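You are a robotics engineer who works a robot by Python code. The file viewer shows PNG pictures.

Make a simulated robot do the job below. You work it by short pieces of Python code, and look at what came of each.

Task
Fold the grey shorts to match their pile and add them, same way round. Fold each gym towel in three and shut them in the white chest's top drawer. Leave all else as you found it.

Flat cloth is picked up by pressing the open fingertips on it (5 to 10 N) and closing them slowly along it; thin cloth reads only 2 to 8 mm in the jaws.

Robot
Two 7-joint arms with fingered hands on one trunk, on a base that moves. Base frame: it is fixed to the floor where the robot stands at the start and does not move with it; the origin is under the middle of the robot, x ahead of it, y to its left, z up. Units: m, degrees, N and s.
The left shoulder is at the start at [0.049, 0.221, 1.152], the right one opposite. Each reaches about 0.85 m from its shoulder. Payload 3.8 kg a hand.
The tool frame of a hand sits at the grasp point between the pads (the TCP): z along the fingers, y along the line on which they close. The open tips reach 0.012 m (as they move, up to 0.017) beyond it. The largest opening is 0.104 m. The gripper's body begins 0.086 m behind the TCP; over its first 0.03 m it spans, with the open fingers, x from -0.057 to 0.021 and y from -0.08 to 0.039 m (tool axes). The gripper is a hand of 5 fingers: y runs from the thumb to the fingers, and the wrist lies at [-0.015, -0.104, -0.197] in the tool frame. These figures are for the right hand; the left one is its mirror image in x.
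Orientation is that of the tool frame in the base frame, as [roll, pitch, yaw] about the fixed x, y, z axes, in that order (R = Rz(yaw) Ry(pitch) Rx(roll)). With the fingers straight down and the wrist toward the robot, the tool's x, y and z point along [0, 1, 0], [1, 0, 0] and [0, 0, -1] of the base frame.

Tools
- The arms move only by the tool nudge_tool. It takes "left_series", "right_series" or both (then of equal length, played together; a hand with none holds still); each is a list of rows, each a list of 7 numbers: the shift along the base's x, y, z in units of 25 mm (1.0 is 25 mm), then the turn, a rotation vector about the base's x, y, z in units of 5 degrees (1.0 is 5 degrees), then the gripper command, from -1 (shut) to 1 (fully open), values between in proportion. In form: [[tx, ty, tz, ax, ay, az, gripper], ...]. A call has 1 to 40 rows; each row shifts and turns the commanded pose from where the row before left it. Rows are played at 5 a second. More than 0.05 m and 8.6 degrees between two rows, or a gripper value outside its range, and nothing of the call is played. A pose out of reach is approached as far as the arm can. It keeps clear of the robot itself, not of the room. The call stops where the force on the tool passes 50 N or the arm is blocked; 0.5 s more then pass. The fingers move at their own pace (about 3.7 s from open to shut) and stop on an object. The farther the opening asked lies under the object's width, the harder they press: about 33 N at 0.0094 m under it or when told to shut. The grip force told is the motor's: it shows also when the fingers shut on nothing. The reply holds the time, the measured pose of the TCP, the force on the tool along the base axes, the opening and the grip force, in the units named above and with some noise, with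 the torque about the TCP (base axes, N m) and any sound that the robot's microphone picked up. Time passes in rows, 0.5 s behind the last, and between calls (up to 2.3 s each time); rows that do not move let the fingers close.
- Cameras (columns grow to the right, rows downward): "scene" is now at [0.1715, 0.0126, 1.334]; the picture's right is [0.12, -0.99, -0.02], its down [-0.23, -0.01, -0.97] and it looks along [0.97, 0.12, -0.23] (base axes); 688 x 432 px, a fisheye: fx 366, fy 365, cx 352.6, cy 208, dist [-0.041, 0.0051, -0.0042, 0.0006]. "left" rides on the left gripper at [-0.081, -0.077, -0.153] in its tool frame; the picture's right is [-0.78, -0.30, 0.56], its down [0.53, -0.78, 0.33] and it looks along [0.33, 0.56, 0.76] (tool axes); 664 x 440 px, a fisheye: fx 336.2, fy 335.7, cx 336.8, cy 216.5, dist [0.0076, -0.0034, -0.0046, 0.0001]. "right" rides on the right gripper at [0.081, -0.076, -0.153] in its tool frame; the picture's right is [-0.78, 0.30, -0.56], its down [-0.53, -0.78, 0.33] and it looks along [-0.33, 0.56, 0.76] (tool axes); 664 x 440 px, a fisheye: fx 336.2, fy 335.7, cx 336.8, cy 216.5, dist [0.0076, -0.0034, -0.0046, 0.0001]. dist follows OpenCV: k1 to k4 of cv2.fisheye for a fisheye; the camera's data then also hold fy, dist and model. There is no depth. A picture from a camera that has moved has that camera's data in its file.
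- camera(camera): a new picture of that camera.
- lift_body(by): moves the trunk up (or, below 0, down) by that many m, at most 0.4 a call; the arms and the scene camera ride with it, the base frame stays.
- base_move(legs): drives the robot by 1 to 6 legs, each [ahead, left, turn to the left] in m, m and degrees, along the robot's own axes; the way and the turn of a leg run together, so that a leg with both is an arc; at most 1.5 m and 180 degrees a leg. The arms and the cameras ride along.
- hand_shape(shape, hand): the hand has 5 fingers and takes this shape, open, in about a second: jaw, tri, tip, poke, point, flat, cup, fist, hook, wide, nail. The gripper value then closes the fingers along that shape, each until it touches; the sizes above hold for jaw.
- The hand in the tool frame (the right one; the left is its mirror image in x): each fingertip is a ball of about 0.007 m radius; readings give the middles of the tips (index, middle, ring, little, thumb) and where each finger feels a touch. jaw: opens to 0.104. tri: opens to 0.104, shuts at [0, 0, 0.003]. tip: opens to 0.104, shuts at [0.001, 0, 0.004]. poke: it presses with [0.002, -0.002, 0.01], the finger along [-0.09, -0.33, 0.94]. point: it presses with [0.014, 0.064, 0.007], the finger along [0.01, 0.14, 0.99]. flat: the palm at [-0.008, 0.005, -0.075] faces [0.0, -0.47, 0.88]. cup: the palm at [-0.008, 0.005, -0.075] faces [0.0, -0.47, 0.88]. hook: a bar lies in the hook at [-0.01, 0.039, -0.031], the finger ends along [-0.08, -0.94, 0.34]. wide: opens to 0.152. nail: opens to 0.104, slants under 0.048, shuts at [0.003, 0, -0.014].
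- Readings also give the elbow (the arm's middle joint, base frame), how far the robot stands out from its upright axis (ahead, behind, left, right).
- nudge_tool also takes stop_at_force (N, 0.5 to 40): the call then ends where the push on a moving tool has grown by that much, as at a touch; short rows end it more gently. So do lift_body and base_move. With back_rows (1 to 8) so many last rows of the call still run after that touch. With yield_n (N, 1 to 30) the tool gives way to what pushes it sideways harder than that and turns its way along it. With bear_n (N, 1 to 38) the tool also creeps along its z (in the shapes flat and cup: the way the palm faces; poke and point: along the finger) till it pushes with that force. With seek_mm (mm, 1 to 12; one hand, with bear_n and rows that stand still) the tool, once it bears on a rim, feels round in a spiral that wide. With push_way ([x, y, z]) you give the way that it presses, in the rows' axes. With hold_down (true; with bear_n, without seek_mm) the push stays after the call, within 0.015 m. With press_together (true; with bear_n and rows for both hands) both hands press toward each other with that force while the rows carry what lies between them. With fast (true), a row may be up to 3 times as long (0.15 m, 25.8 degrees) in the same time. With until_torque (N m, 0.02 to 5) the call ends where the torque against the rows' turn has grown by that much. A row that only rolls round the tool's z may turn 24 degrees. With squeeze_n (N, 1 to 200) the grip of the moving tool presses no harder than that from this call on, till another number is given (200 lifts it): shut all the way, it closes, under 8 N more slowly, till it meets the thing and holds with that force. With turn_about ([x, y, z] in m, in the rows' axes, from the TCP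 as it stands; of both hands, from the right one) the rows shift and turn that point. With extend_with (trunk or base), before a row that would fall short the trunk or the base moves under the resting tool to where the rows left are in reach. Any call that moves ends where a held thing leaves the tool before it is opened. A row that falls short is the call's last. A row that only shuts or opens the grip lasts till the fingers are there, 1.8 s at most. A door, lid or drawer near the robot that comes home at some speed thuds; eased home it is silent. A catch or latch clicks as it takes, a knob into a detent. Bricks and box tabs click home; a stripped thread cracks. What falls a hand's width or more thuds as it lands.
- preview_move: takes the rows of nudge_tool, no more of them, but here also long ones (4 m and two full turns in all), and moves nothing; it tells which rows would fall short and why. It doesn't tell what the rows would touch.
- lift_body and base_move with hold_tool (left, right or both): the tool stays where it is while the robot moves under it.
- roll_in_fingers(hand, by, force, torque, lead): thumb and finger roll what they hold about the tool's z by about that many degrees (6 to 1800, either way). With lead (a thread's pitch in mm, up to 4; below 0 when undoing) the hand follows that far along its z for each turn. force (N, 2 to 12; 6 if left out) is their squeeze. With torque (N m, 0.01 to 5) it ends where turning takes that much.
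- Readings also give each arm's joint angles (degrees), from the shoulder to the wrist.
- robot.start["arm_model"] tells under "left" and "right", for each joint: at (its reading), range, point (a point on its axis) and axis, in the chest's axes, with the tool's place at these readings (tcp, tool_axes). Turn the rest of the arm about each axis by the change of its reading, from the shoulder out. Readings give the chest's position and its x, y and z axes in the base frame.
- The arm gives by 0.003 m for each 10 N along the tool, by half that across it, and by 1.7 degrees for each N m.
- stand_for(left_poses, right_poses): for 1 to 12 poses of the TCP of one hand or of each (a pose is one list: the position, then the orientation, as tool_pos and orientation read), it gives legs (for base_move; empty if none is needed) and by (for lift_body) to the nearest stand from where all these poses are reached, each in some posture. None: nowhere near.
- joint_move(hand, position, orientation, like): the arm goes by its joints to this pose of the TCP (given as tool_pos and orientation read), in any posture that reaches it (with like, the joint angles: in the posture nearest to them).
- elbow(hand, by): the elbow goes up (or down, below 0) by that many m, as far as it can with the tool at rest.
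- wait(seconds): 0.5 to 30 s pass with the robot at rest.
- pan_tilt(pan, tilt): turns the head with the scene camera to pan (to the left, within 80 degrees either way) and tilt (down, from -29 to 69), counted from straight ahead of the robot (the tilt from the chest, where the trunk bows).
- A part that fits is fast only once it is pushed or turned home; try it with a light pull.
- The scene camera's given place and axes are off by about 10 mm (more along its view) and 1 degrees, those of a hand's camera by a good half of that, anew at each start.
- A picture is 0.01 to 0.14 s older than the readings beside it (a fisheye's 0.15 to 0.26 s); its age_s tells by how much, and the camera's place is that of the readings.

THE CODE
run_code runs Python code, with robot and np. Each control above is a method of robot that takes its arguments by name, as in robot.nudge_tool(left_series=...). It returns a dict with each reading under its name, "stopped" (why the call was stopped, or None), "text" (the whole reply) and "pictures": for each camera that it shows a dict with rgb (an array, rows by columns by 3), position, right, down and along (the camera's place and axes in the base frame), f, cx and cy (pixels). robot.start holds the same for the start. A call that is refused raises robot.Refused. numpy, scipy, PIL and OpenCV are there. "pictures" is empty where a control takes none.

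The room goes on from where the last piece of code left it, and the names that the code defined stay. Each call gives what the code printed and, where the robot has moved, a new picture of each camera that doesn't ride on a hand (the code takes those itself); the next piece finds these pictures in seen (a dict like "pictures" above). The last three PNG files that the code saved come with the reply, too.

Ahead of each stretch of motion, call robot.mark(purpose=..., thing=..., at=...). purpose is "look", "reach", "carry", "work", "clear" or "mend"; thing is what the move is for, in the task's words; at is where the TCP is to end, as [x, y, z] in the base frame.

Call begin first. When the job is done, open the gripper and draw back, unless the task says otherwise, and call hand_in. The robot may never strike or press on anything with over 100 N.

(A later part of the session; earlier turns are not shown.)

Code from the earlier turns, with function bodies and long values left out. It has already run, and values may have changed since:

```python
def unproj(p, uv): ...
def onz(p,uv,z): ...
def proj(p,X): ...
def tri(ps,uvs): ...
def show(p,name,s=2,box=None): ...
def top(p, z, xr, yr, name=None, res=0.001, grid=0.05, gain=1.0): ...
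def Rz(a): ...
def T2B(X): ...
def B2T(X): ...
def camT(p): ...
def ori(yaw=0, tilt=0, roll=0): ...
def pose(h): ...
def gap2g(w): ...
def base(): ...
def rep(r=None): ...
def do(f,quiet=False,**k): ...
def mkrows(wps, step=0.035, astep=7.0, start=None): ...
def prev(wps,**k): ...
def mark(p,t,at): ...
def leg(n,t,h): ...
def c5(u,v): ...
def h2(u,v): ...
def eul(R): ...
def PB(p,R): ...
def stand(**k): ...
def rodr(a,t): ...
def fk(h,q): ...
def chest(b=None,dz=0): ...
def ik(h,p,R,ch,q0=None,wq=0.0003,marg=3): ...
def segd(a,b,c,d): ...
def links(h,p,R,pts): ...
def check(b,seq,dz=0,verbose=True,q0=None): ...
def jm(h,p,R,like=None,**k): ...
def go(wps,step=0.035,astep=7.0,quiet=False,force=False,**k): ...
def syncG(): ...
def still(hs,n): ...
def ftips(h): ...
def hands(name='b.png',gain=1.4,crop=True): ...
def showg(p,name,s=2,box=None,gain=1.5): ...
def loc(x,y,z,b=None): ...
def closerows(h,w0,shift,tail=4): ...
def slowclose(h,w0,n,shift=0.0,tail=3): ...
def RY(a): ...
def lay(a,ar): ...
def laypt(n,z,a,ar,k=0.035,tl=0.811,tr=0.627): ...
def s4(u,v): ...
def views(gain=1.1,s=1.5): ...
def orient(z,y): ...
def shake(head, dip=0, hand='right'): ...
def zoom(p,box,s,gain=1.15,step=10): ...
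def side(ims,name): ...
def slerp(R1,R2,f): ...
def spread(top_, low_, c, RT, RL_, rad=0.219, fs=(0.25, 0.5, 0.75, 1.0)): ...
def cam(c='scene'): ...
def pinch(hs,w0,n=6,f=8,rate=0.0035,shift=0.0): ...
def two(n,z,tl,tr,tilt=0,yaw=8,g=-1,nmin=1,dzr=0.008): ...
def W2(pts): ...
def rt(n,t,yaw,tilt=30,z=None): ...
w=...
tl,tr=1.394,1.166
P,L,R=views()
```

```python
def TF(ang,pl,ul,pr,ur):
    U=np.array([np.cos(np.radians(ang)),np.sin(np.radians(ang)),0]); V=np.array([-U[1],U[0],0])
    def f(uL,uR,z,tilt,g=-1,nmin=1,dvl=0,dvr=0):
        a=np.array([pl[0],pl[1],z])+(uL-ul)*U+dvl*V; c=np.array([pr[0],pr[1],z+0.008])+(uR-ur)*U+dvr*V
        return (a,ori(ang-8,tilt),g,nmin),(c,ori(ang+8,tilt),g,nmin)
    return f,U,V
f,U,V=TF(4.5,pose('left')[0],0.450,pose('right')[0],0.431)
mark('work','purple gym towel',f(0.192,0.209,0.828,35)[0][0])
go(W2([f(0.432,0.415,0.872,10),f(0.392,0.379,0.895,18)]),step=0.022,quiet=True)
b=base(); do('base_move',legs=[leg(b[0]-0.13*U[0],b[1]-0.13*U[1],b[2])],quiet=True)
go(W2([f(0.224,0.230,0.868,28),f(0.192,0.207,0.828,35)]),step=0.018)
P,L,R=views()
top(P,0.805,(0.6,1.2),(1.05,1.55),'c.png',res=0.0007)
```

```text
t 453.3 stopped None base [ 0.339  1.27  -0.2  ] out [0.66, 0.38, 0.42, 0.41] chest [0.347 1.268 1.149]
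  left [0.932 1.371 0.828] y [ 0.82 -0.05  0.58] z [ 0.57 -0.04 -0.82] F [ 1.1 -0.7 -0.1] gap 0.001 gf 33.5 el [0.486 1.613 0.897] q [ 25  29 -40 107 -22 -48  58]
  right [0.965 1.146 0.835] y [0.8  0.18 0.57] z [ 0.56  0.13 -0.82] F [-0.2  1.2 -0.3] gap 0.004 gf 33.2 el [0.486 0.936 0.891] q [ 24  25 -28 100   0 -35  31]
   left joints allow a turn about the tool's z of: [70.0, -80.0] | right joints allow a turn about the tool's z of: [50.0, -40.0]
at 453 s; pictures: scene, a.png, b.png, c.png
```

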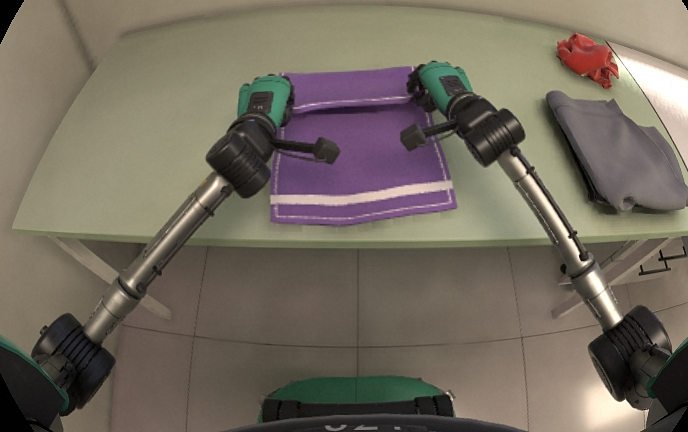

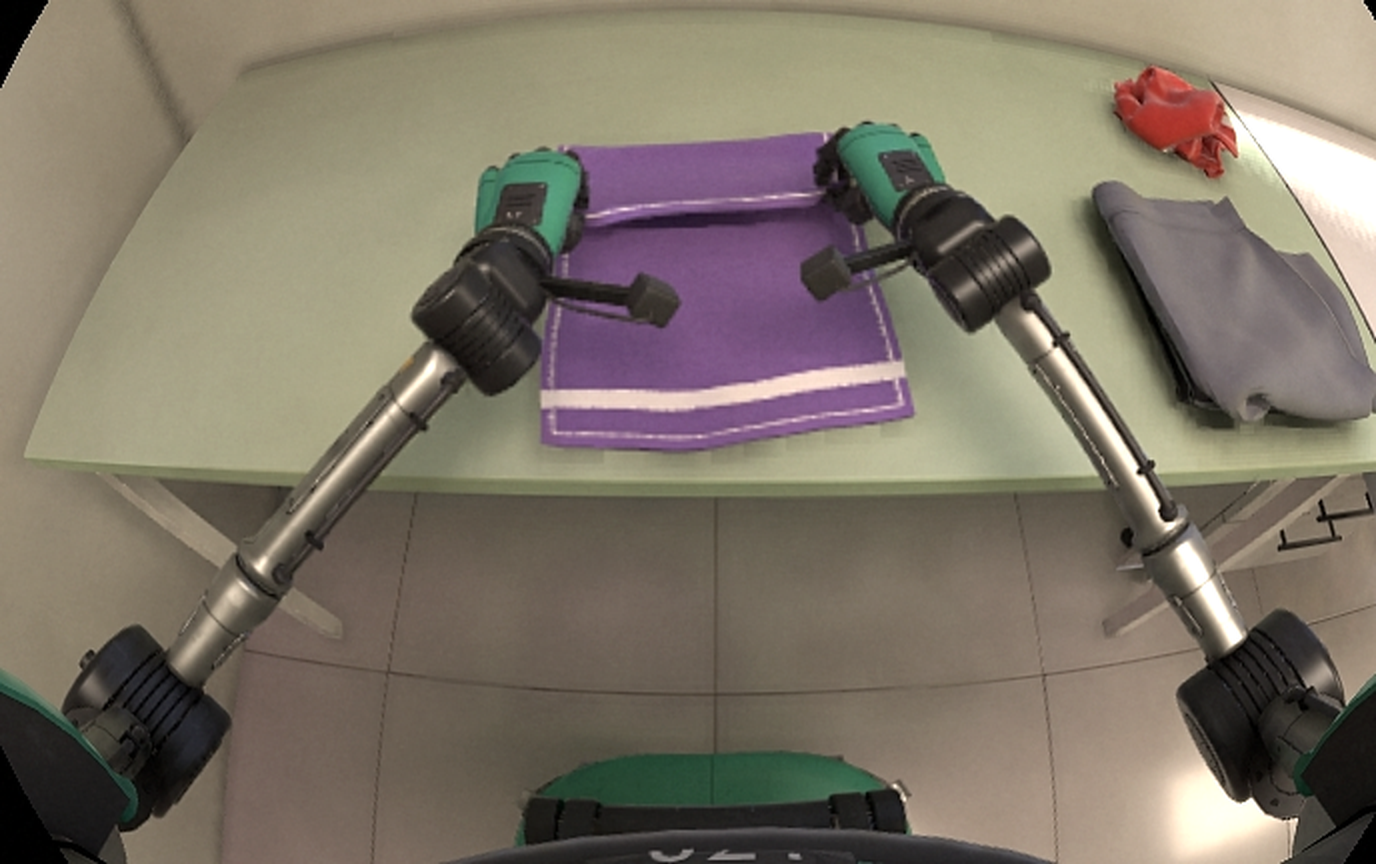

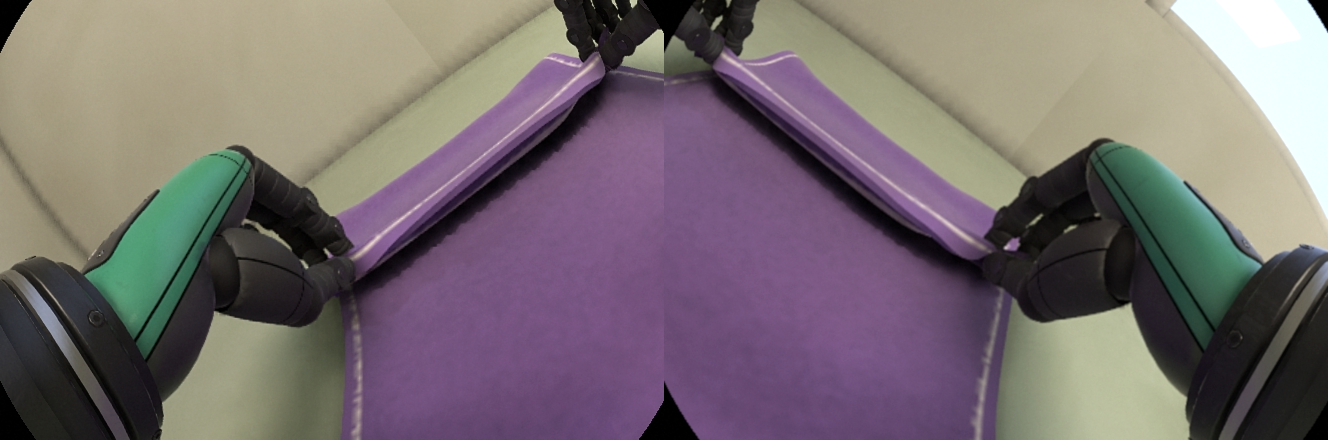

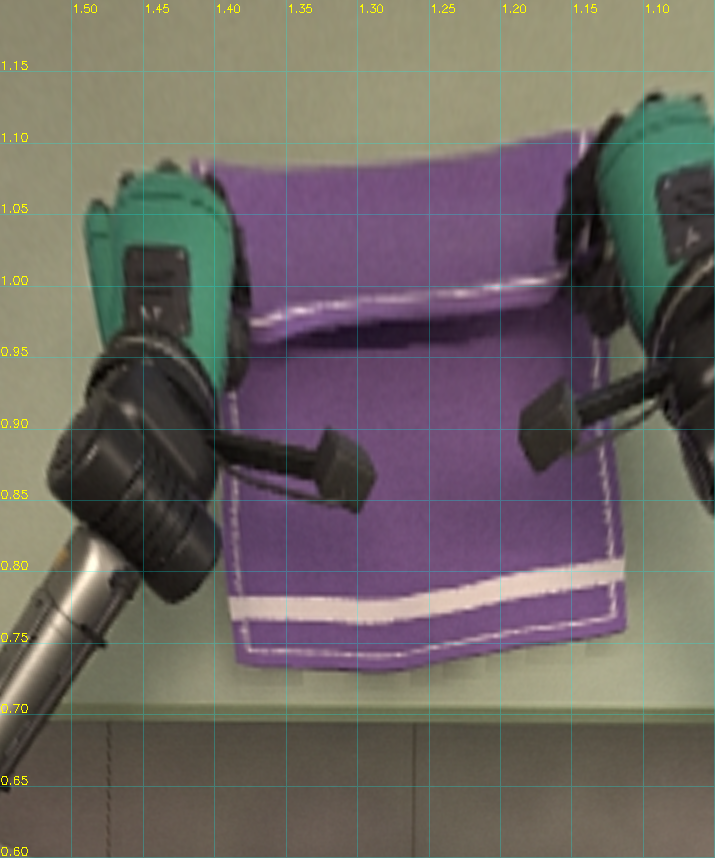

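```python
go(W2([f(0.186,0.200,0.826,35)]),step=0.01,quiet=True)
mark('clear','purple gym towel',f(0.03,0.03,0.85,9)[0][0])
g=gap2g(0.03); g2=gap2g(0.046)
go(W2([f(0.186,0.200,0.829,35,g,5),f(0.150,0.155,0.832,33,g,4),f(0.095,0.10,0.865,20,g2),f(0.028,0.028,0.85,9,g2,1,0.0,0.004)]),step=0.025)
P,L,R=views()
top(P,0.805,(0.6,1.2),(1.05,1.55),'c.png',res=0.0007)
side([top(L,0.802,(0.68,0.98),(1.24,1.44),None,res=0.0004,grid=0.02,gain=1.2),top(R,0.812,(0.68,0.98),(1.06,1.26),None,res=0.0004,grid=0.02,gain=1.3)],'a.png')
```

```text
t 458.4 stopped None base [ 0.339  1.27  -0.2  ] out [0.51, 0.38, 0.43, 0.46] chest [0.347 1.268 1.15 ]
  left [0.766 1.359 0.85 ] y [ 0.99 -0.06  0.15] z [ 0.15 -0.   -0.99] F [0.1 0.2 0.4] gap 0.0446 gf 0.0 el [0.465 1.633 0.901] q [ 21  33 -40 135   1 -88  48]
  right [0.785 1.136 0.858] y [0.96 0.22 0.17] z [ 0.16  0.04 -0.99] F [ 0.6  0.4 -0.7] gap 0.0436 gf 0.1 el [0.437 0.88  0.908] q [ 14  37 -25 135  16 -77  32]
   left joints allow a turn about the tool's z of: [250.0, -70.0] | right joints allow a turn about the tool's z of: [80.0, -230.0]
at 458 s; pictures: scene, b.png, c.png, a.png
```

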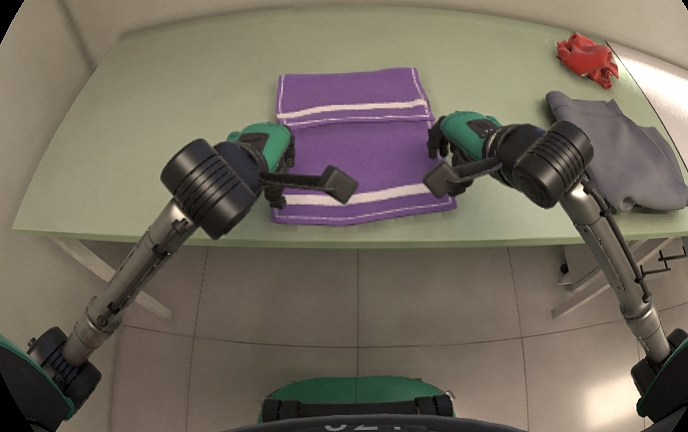

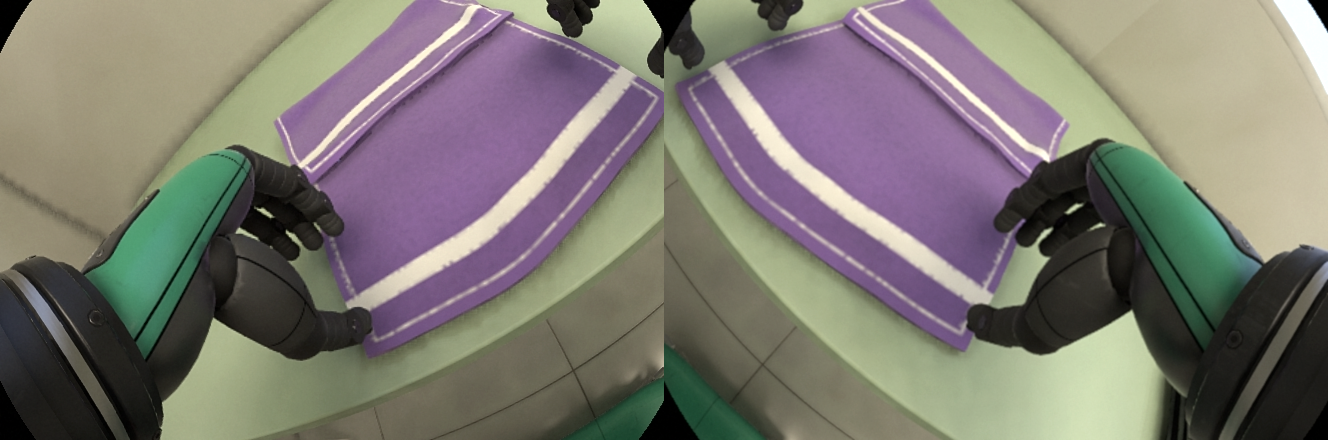

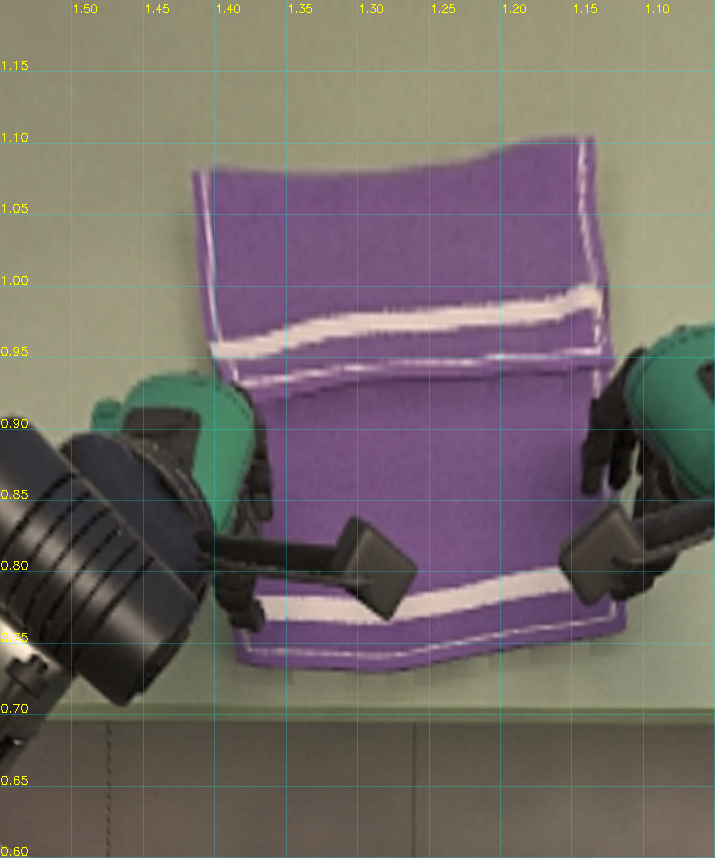

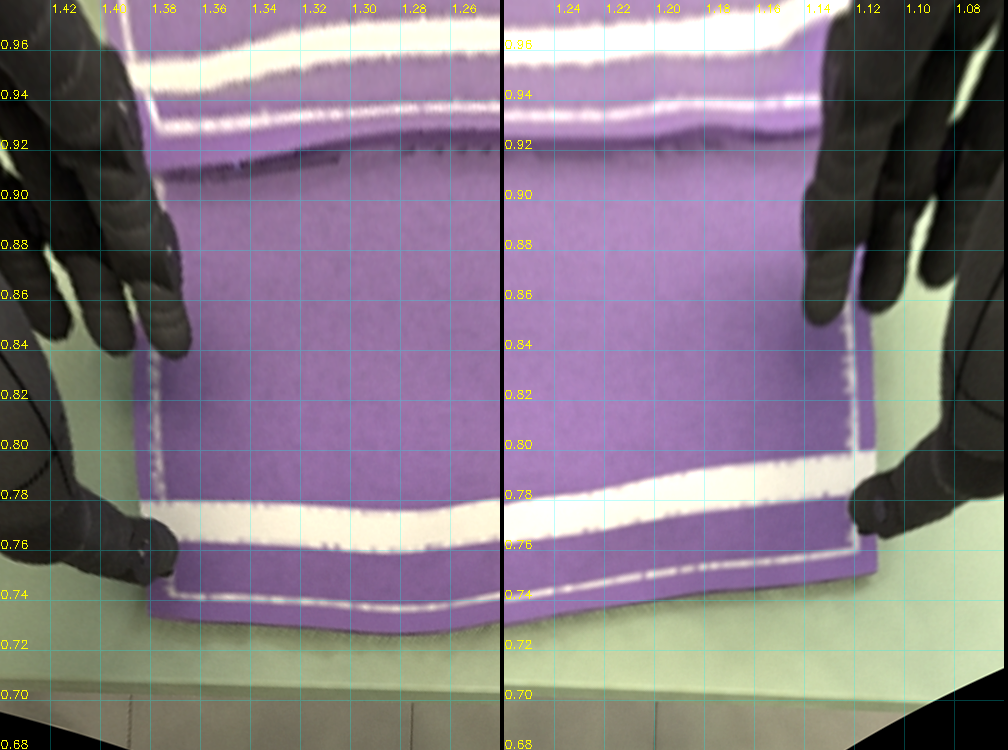

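```python
mark('reach','purple gym towel',[0.749,1.36,0.81])
g=gap2g(0.046)
go({'left':[([0.749,1.360,0.817],ori(-4,8.5),g)],'right':[([0.766,1.134,0.826],ori(11,8.5),g)]},step=0.02,quiet=True)
pinch(['left','right'],0.046,shift=0.3)
```

```text
['left_touch: [-, -, -, -, [-0.003, -0.0349, 0.0122]]', 'right_touch: [-, -, -, -, [0.0028, -0.0349, 0.0105]]']
t 467.7 stopped None base [ 0.339  1.27  -0.2  ] out [0.49, 0.38, 0.44, 0.46] chest [0.345 1.267 1.15 ]
  left [0.758 1.358 0.807] y [ 0.98 -0.07  0.16] z [ 0.16 -0.01 -0.99] F [ 0.5 -1.3  8. ] gap 0.0063 gf 32.7 el [0.441 1.641 0.899] q [ 15  35 -42 132  -3 -80  50]
  right [0.775 1.135 0.814] y [0.97 0.19 0.16] z [ 0.15  0.03 -0.99] F [ 0.2 -1.7 10.1] gap 0.0063 gf 32.9 el [0.413 0.883 0.903] q [  9  37 -27 132   9 -72  34]
   left joints allow a turn about the tool's z of: [250.0, -80.0] | right joints allow a turn about the tool's z of: [90.0, -230.0]
left z [0.812, 0.818] y: index 0.0126 mid 0.0089 thumb -0.0035
right z [0.812, 0.818] y: index 0.0095 mid 0.0097 thumb -0.0027
at 468 s; pictures: scene, c.png
```

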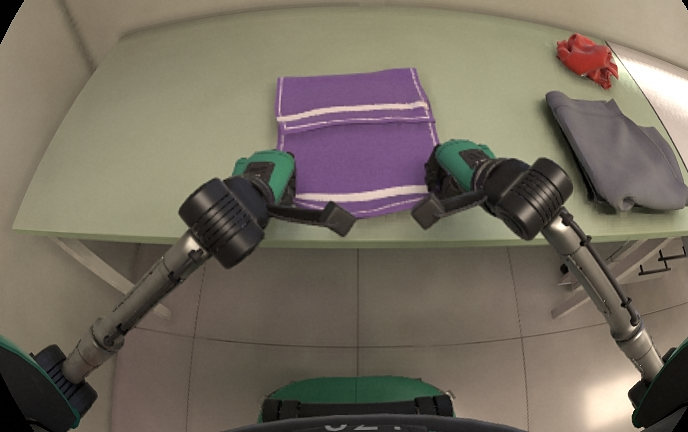

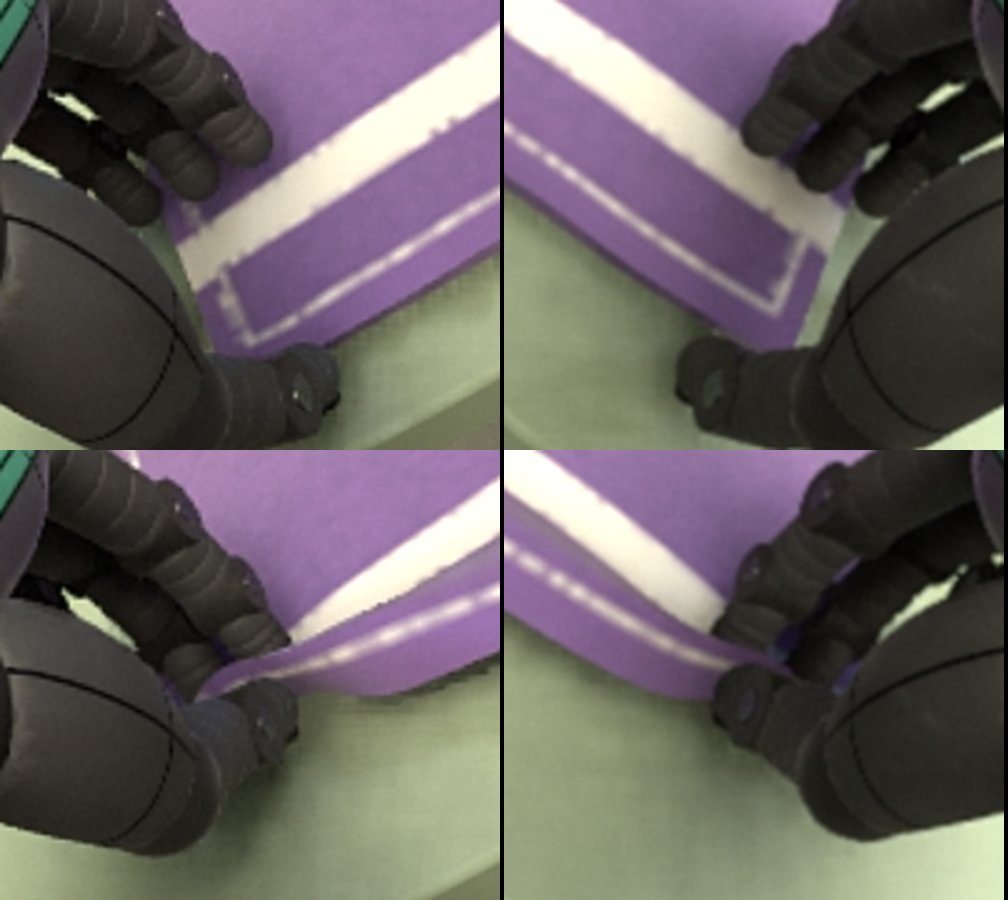

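```python
f,U,V=TF(4.3,pose('left')[0],0.025,pose('right')[0],0.025)
def ff(u,z,tilt,g=-1,nmin=1,sp=0.004): return f(u,u,z,tilt,g,nmin,sp,-sp)
mark('work','purple gym towel',ff(0.286,0.83,-8)[0][0])
go(W2([ff(0.038,0.845,12,sp=0.001),ff(0.088,0.893,12,sp=0.003),ff(0.16,0.915,6),ff(0.225,0.895,0),ff(0.268,0.86,-5),ff(0.286,0.831,-7)]),step=0.022)
P,L,R=views()
top(P,0.81,(0.7,1.2),(1.05,1.55),'c.png',res=0.0007)
```

```text
t 472.3 stopped None base [ 0.339  1.27  -0.2  ] out [0.76, 0.38, 0.36, 0.33] chest [0.347 1.268 1.149]
  left [1.019 1.382 0.825] y [ 0.99 -0.07 -0.13] z [-0.13  0.01 -0.99] F [-0.5 -0.6  0.3] gap 0.003 gf 32.7 el [0.637 1.518 0.992] q [ 62   9 -35  58  23 -74  20]
  right [1.035 1.151 0.833] y [ 0.97  0.21 -0.14] z [-0.14 -0.03 -0.99] F [-0.5  0.4 -0.4] gap 0.0036 gf 32.7 el [0.648 1.029 1.013] q [ 67   6 -32  48  28 -71   7]
   left joints allow a turn about the tool's z of: [50.0, -50.0] | right joints allow a turn about the tool's z of: [50.0, -30.0]
at 473 s; pictures: scene, a.png, b.png, c.png
```

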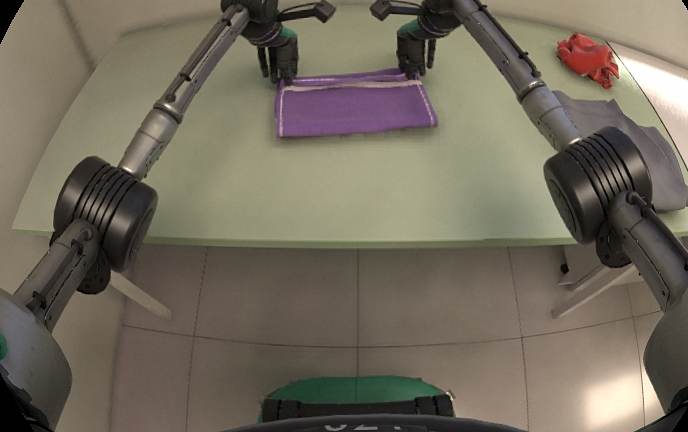

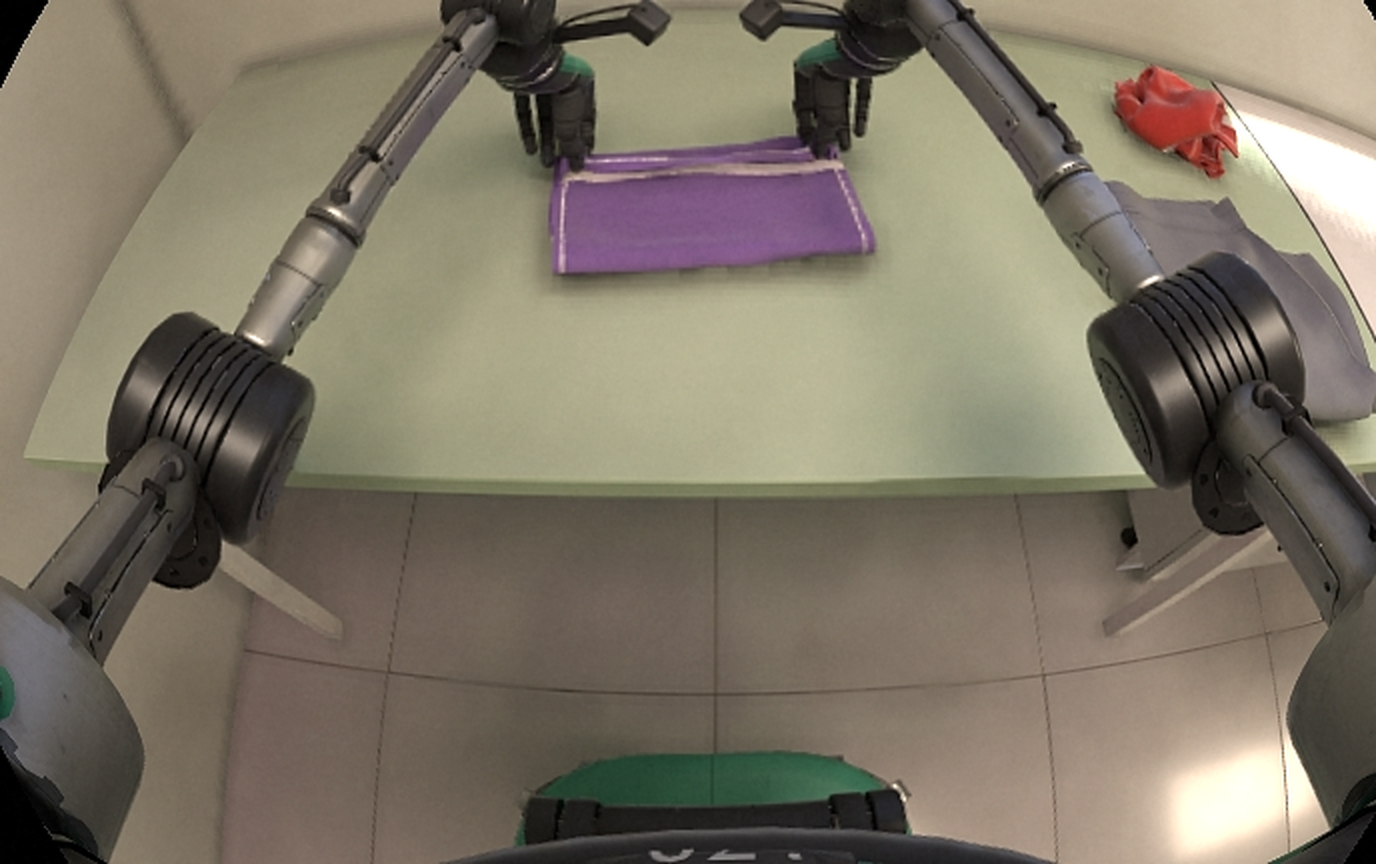

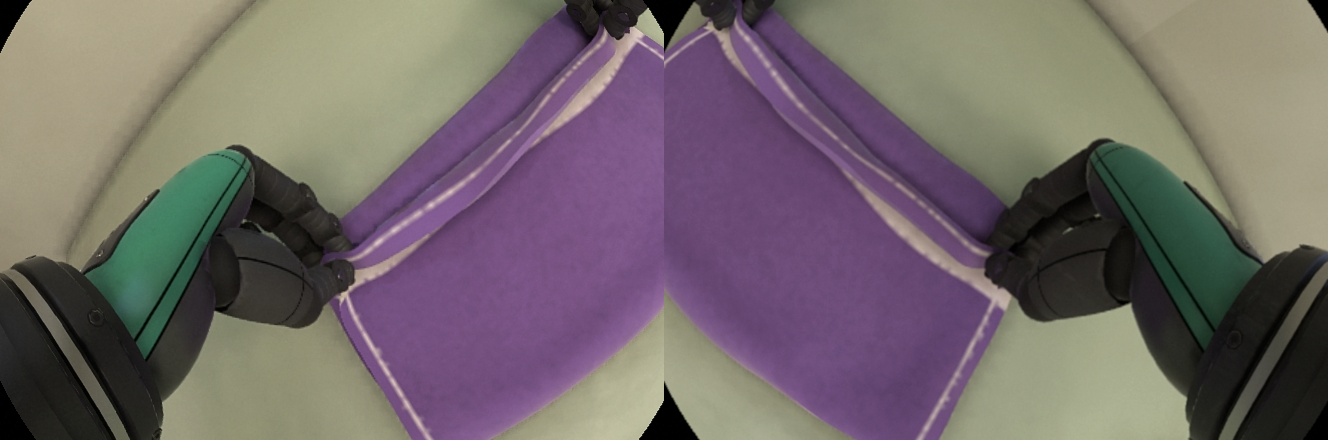

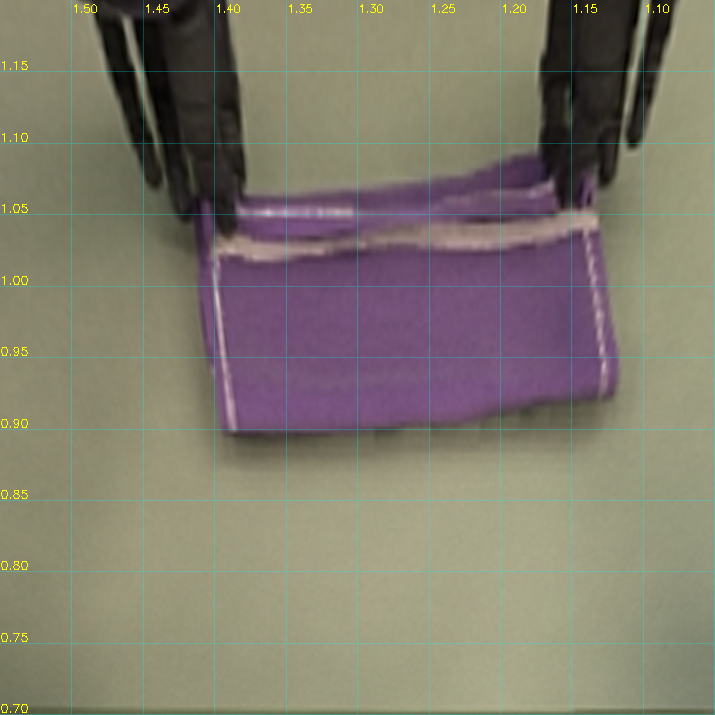

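```python
g=gap2g(0.028); g2=gap2g(0.058)
mark('clear','purple gym towel',ff(0.335,0.865,4)[0][0])
go(W2([ff(0.296,0.827,-4,g,5),ff(0.335,0.826,2,g,5),ff(0.335,0.868,6,g,2)]),step=0.025,quiet=True)
P0=cam()
mark('reach','purple gym towel',ff(0.175,0.81,14)[0][0])
go(W2([ff(0.26,0.882,11,g2,1,-0.004),ff(0.175,0.862,14,g2,1,-0.010)]),step=0.03)
P,L,R=views()
top(P0,0.81,(0.7,1.2),(1.05,1.55),'a.png',res=0.0007)
side([top(L,0.802,(0.84,1.12),(1.26,1.46),None,res=0.0004,grid=0.02,gain=1.2),top(R,0.812,(0.84,1.12),(1.07,1.27),None,res=0.0004,grid=0.02,gain=1.3)],'c.png')
```

```text
t 477.2 stopped None base [ 0.336  1.27  -0.3  ] out [0.65, 0.38, 0.4, 0.41] chest [0.348 1.268 1.149]
  left [0.909 1.359 0.862] y [ 0.97 -0.06  0.24] z [ 0.24 -0.02 -0.97] F [ 0.2 -0.4 -0.2] gap 0.0561 gf 0.1 el [0.533 1.591 0.911] q [ 35  24 -36 110   5 -75  39]
  right [0.924 1.156 0.87 ] y [0.95 0.2  0.24] z [ 0.23  0.05 -0.97] F [ 0.3  0.2 -0.5] gap 0.0568 gf 0.1 el [0.531 0.935 0.914] q [ 35  25 -30 108  16 -70  25]
   left joints allow a turn about the tool's z of: [210.0, -90.0] | right joints allow a turn about the tool's z of: [110.0, -190.0]
at 477 s; pictures: scene, b.png, a.png, c.png
```

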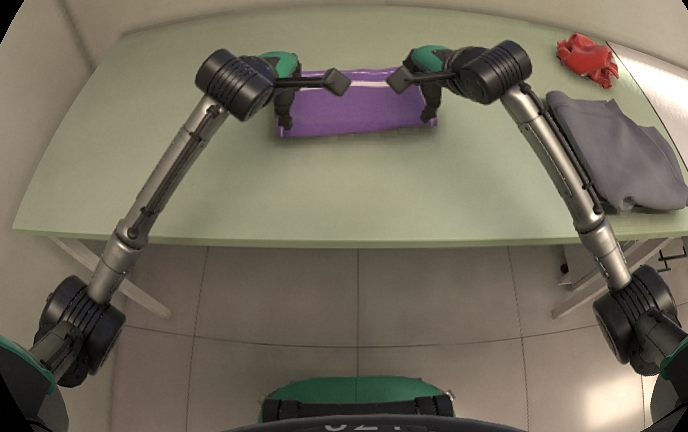

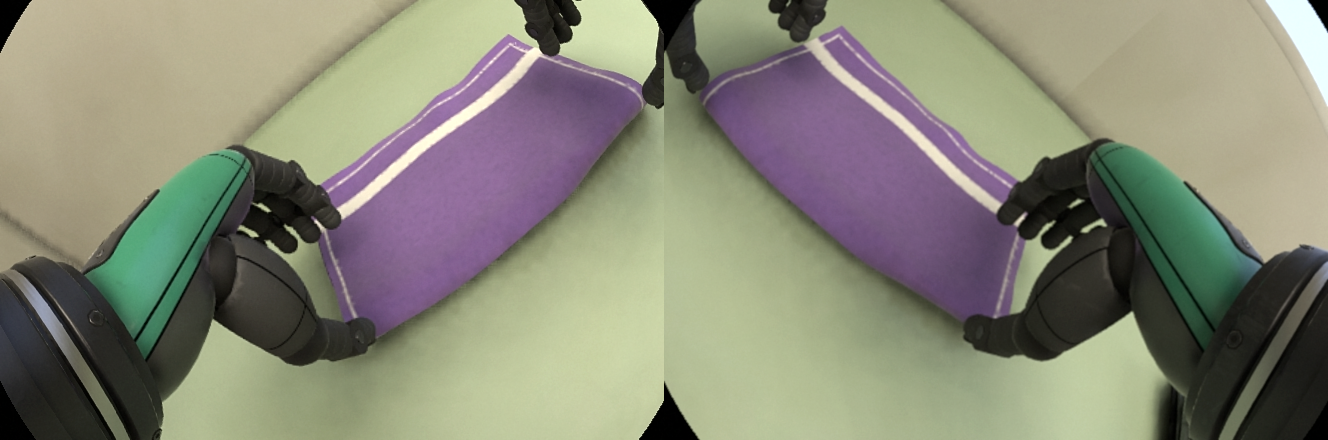

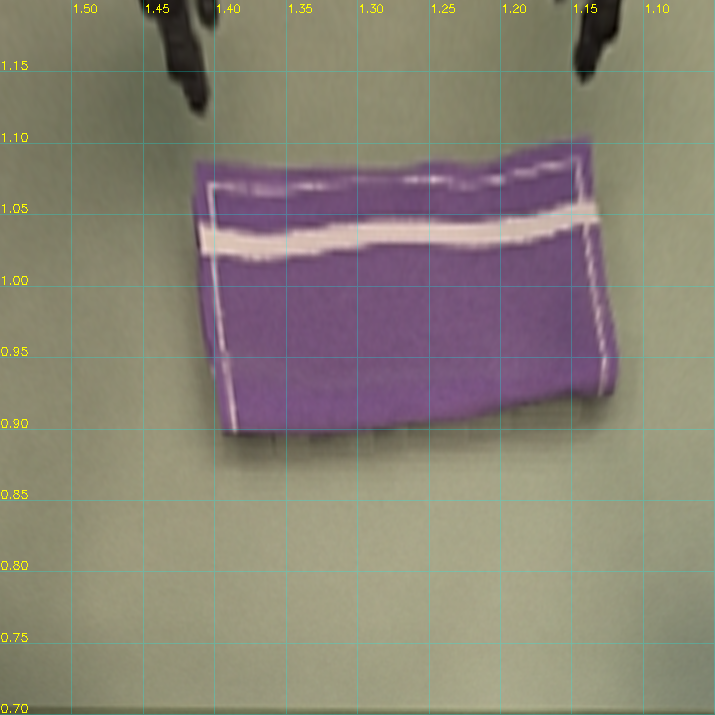

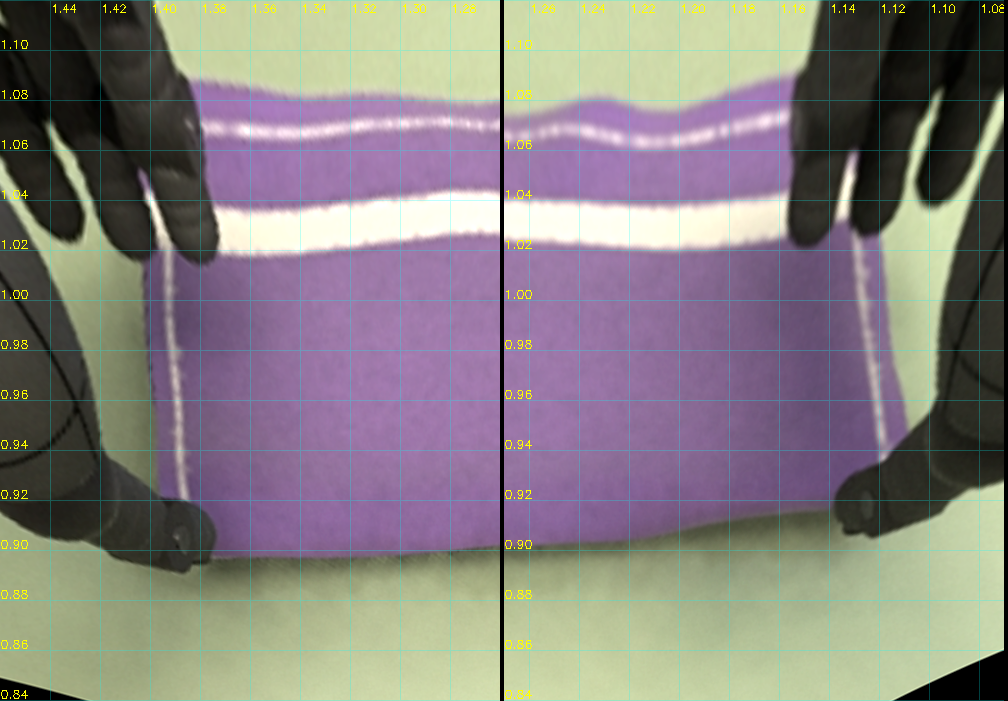

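```python
g=gap2g(0.062)
go({'left':[([0.911,1.358,0.822],ori(-4,12.5),g)],'right':[([0.927,1.152,0.831],ori(11,12.5),g)]},step=0.015,quiet=True)
pinch(['left','right'],0.062,shift=0.55)
```

```text
['left_touch: [-, -, -, -, [-0.0023, -0.043, 0.0117]]', 'right_touch: [-, -, -, -, [0.0029, -0.0435, 0.0119]]']
t 487.7 stopped None base [ 0.336  1.27  -0.3  ] out [0.66, 0.38, 0.39, 0.39] chest [0.345 1.268 1.149]
  left [0.928 1.355 0.81 ] y [ 0.97 -0.07  0.23] z [ 0.23 -0.01 -0.97] F [-1.6 -3.   9.1] gap 0.0122 gf 32.6 el [0.534 1.581 0.907] q [ 35  22 -39 100   4 -67  40]
  right [0.946 1.156 0.819] y [0.96 0.19 0.23] z [ 0.23  0.05 -0.97] F [-1.4  0.2  7.9] gap 0.0122 gf 33.4 el [0.532 0.949 0.908] q [ 35  22 -32  98  14 -62  24]
   left joints allow a turn about the tool's z of: [150.0, -140.0] | right joints allow a turn about the tool's z of: [150.0, -130.0]
left z [0.814, 0.824] y: index 0.0128 mid 0.0144 thumb -0.0051
right z [0.814, 0.824] y: index 0.0155 mid 0.0143 thumb -0.0051
at 488 s; pictures: scene, c.png
```

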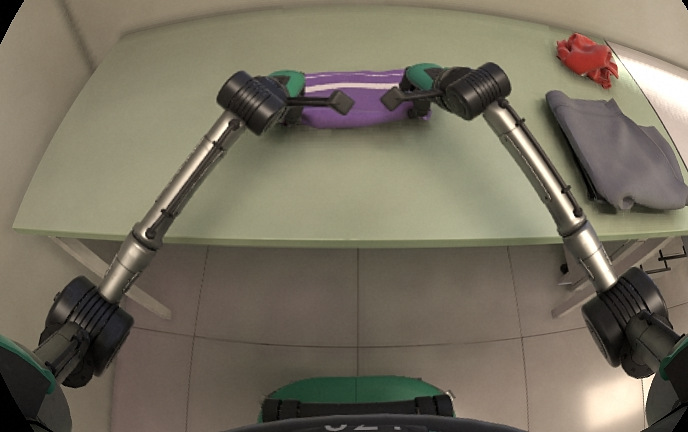

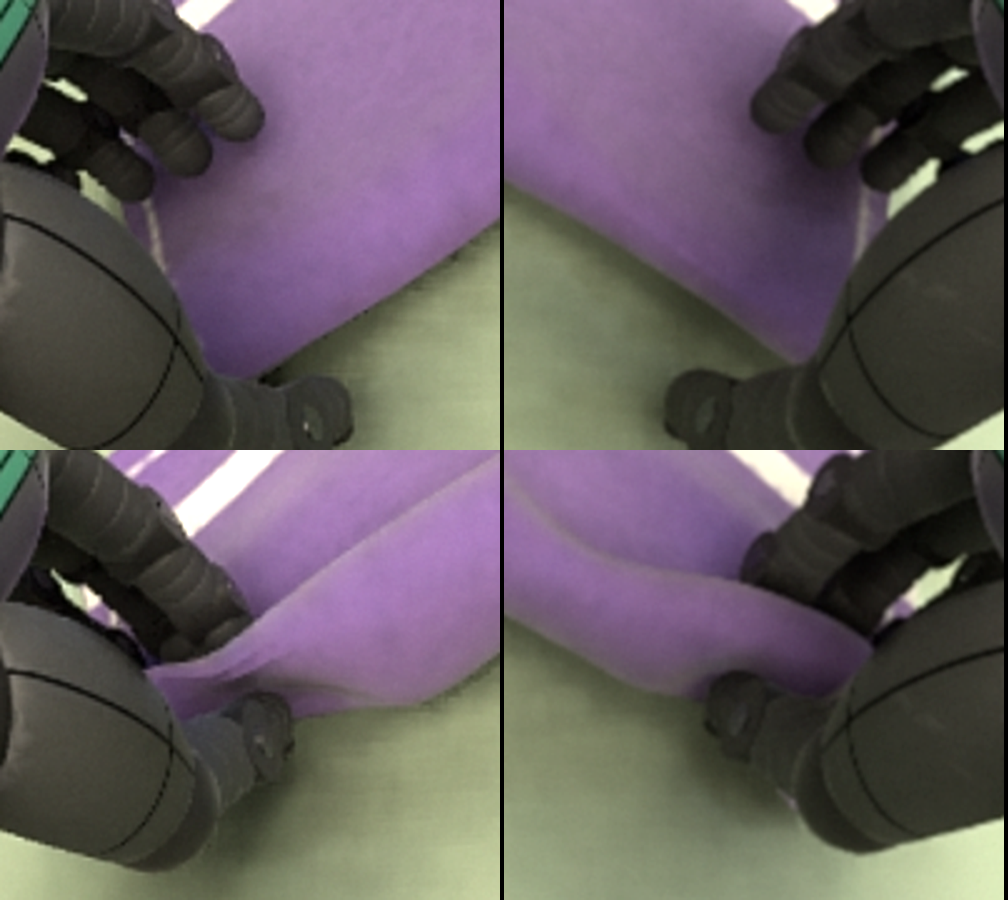

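```python
mark('carry','purple gym towel',[0.62,0.263,0.725])
go({'left':[([0.935,1.356,0.87],ori(-4,17),-1),([0.935,1.358,0.96],ori(-6,18),-1),([0.92,1.36,1.055],ori(-8,18),-1)],
    'right':[([0.952,1.158,0.878],ori(11,17),-1),([0.946,1.16,0.968],ori(10,18),-1),([0.92,1.162,1.063],ori(8,18),-1)]},step=0.028)
P,L,R=views()
```

```text
t 490.6 stopped None base [ 0.336  1.27  -0.3  ] out [0.63, 0.38, 0.38, 0.37] chest [0.347 1.268 1.15 ]
  left [0.922 1.362 1.049] y [ 0.95 -0.13  0.3 ] z [ 0.29 -0.04 -0.95] F [ 0.2 -0.4 -0.7] gap 0.0059 gf 32.8 el [0.612 1.576 0.977] q [ 56  20 -29 112  20 -93  30]
  right [0.921 1.162 1.056] y [0.94 0.13 0.3 ] z [ 0.3   0.04 -0.95] F [-0.1  0.6 -0.9] gap 0.0092 gf 32.6 el [0.609 0.965 0.972] q [ 55  19 -26 113  20 -94  26]
   left joints allow a turn about the tool's z of: [200.0, -70.0] | right joints allow a turn about the tool's z of: [70.0, -200.0]
at 491 s; pictures: scene, a.png, b.png
```

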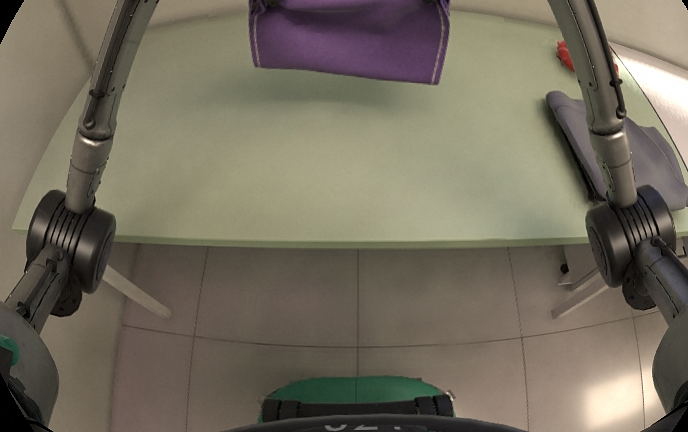

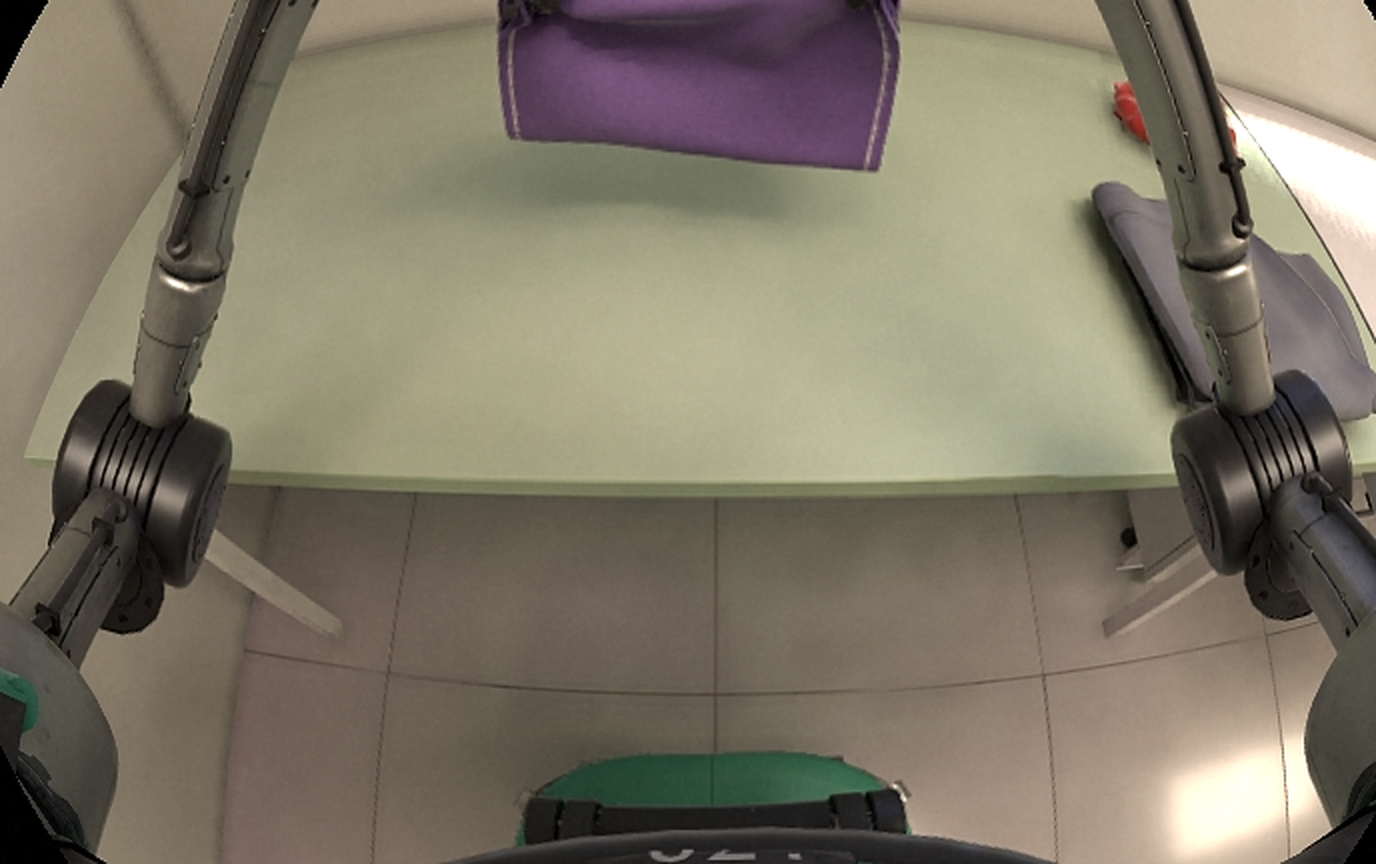

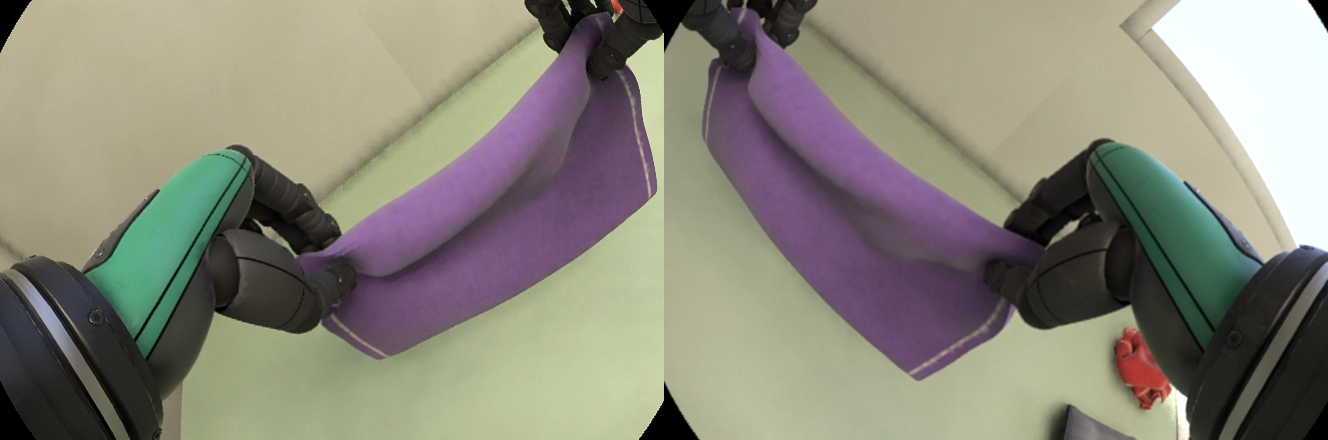

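```python
print(tri([P,L],[(510/2,139/2),(382,358)]),tri([P,R],[(879/2,171/2),(918-664,380)]))
do('base_move',legs=[leg(0.115,0.9,0.3),[0.0,-0.73,0.0]])
P,L,R=views()
top(P,0.69,(0.40,0.85),(-0.1,0.46),'c.png',res=0.0007)
```

```text
(array([0.934, 1.412, 0.925]), [2.626704755205795, 4.7876601610507095]) (array([0.889, 1.138, 0.928]), [2.2475608085024925, 4.108951346350309])
t 499.6 stopped None base [ 0.109  0.163 -0.4  ] out [0.63, 0.38, 0.38, 0.37] chest [0.121 0.164 1.15 ]
  left [0.696 0.252 1.048] y [ 0.94 -0.14  0.3 ] z [ 0.3  -0.04 -0.95] F [ 0.4 -0.5 -0.7] gap 0.0059 gf 33.5 el [0.388 0.47  0.977] q [ 56  20 -29 112  20 -93  30]
  right [0.694 0.053 1.057] y [0.95 0.13 0.3 ] z [ 0.3   0.04 -0.95] F [-0.1  0.2 -0.7] gap 0.0092 gf 33.6 el [ 0.38  -0.142  0.973] q [ 55  19 -26 112  20 -94  26]
at 500 s; pictures: scene, a.png, b.png, c.png
```

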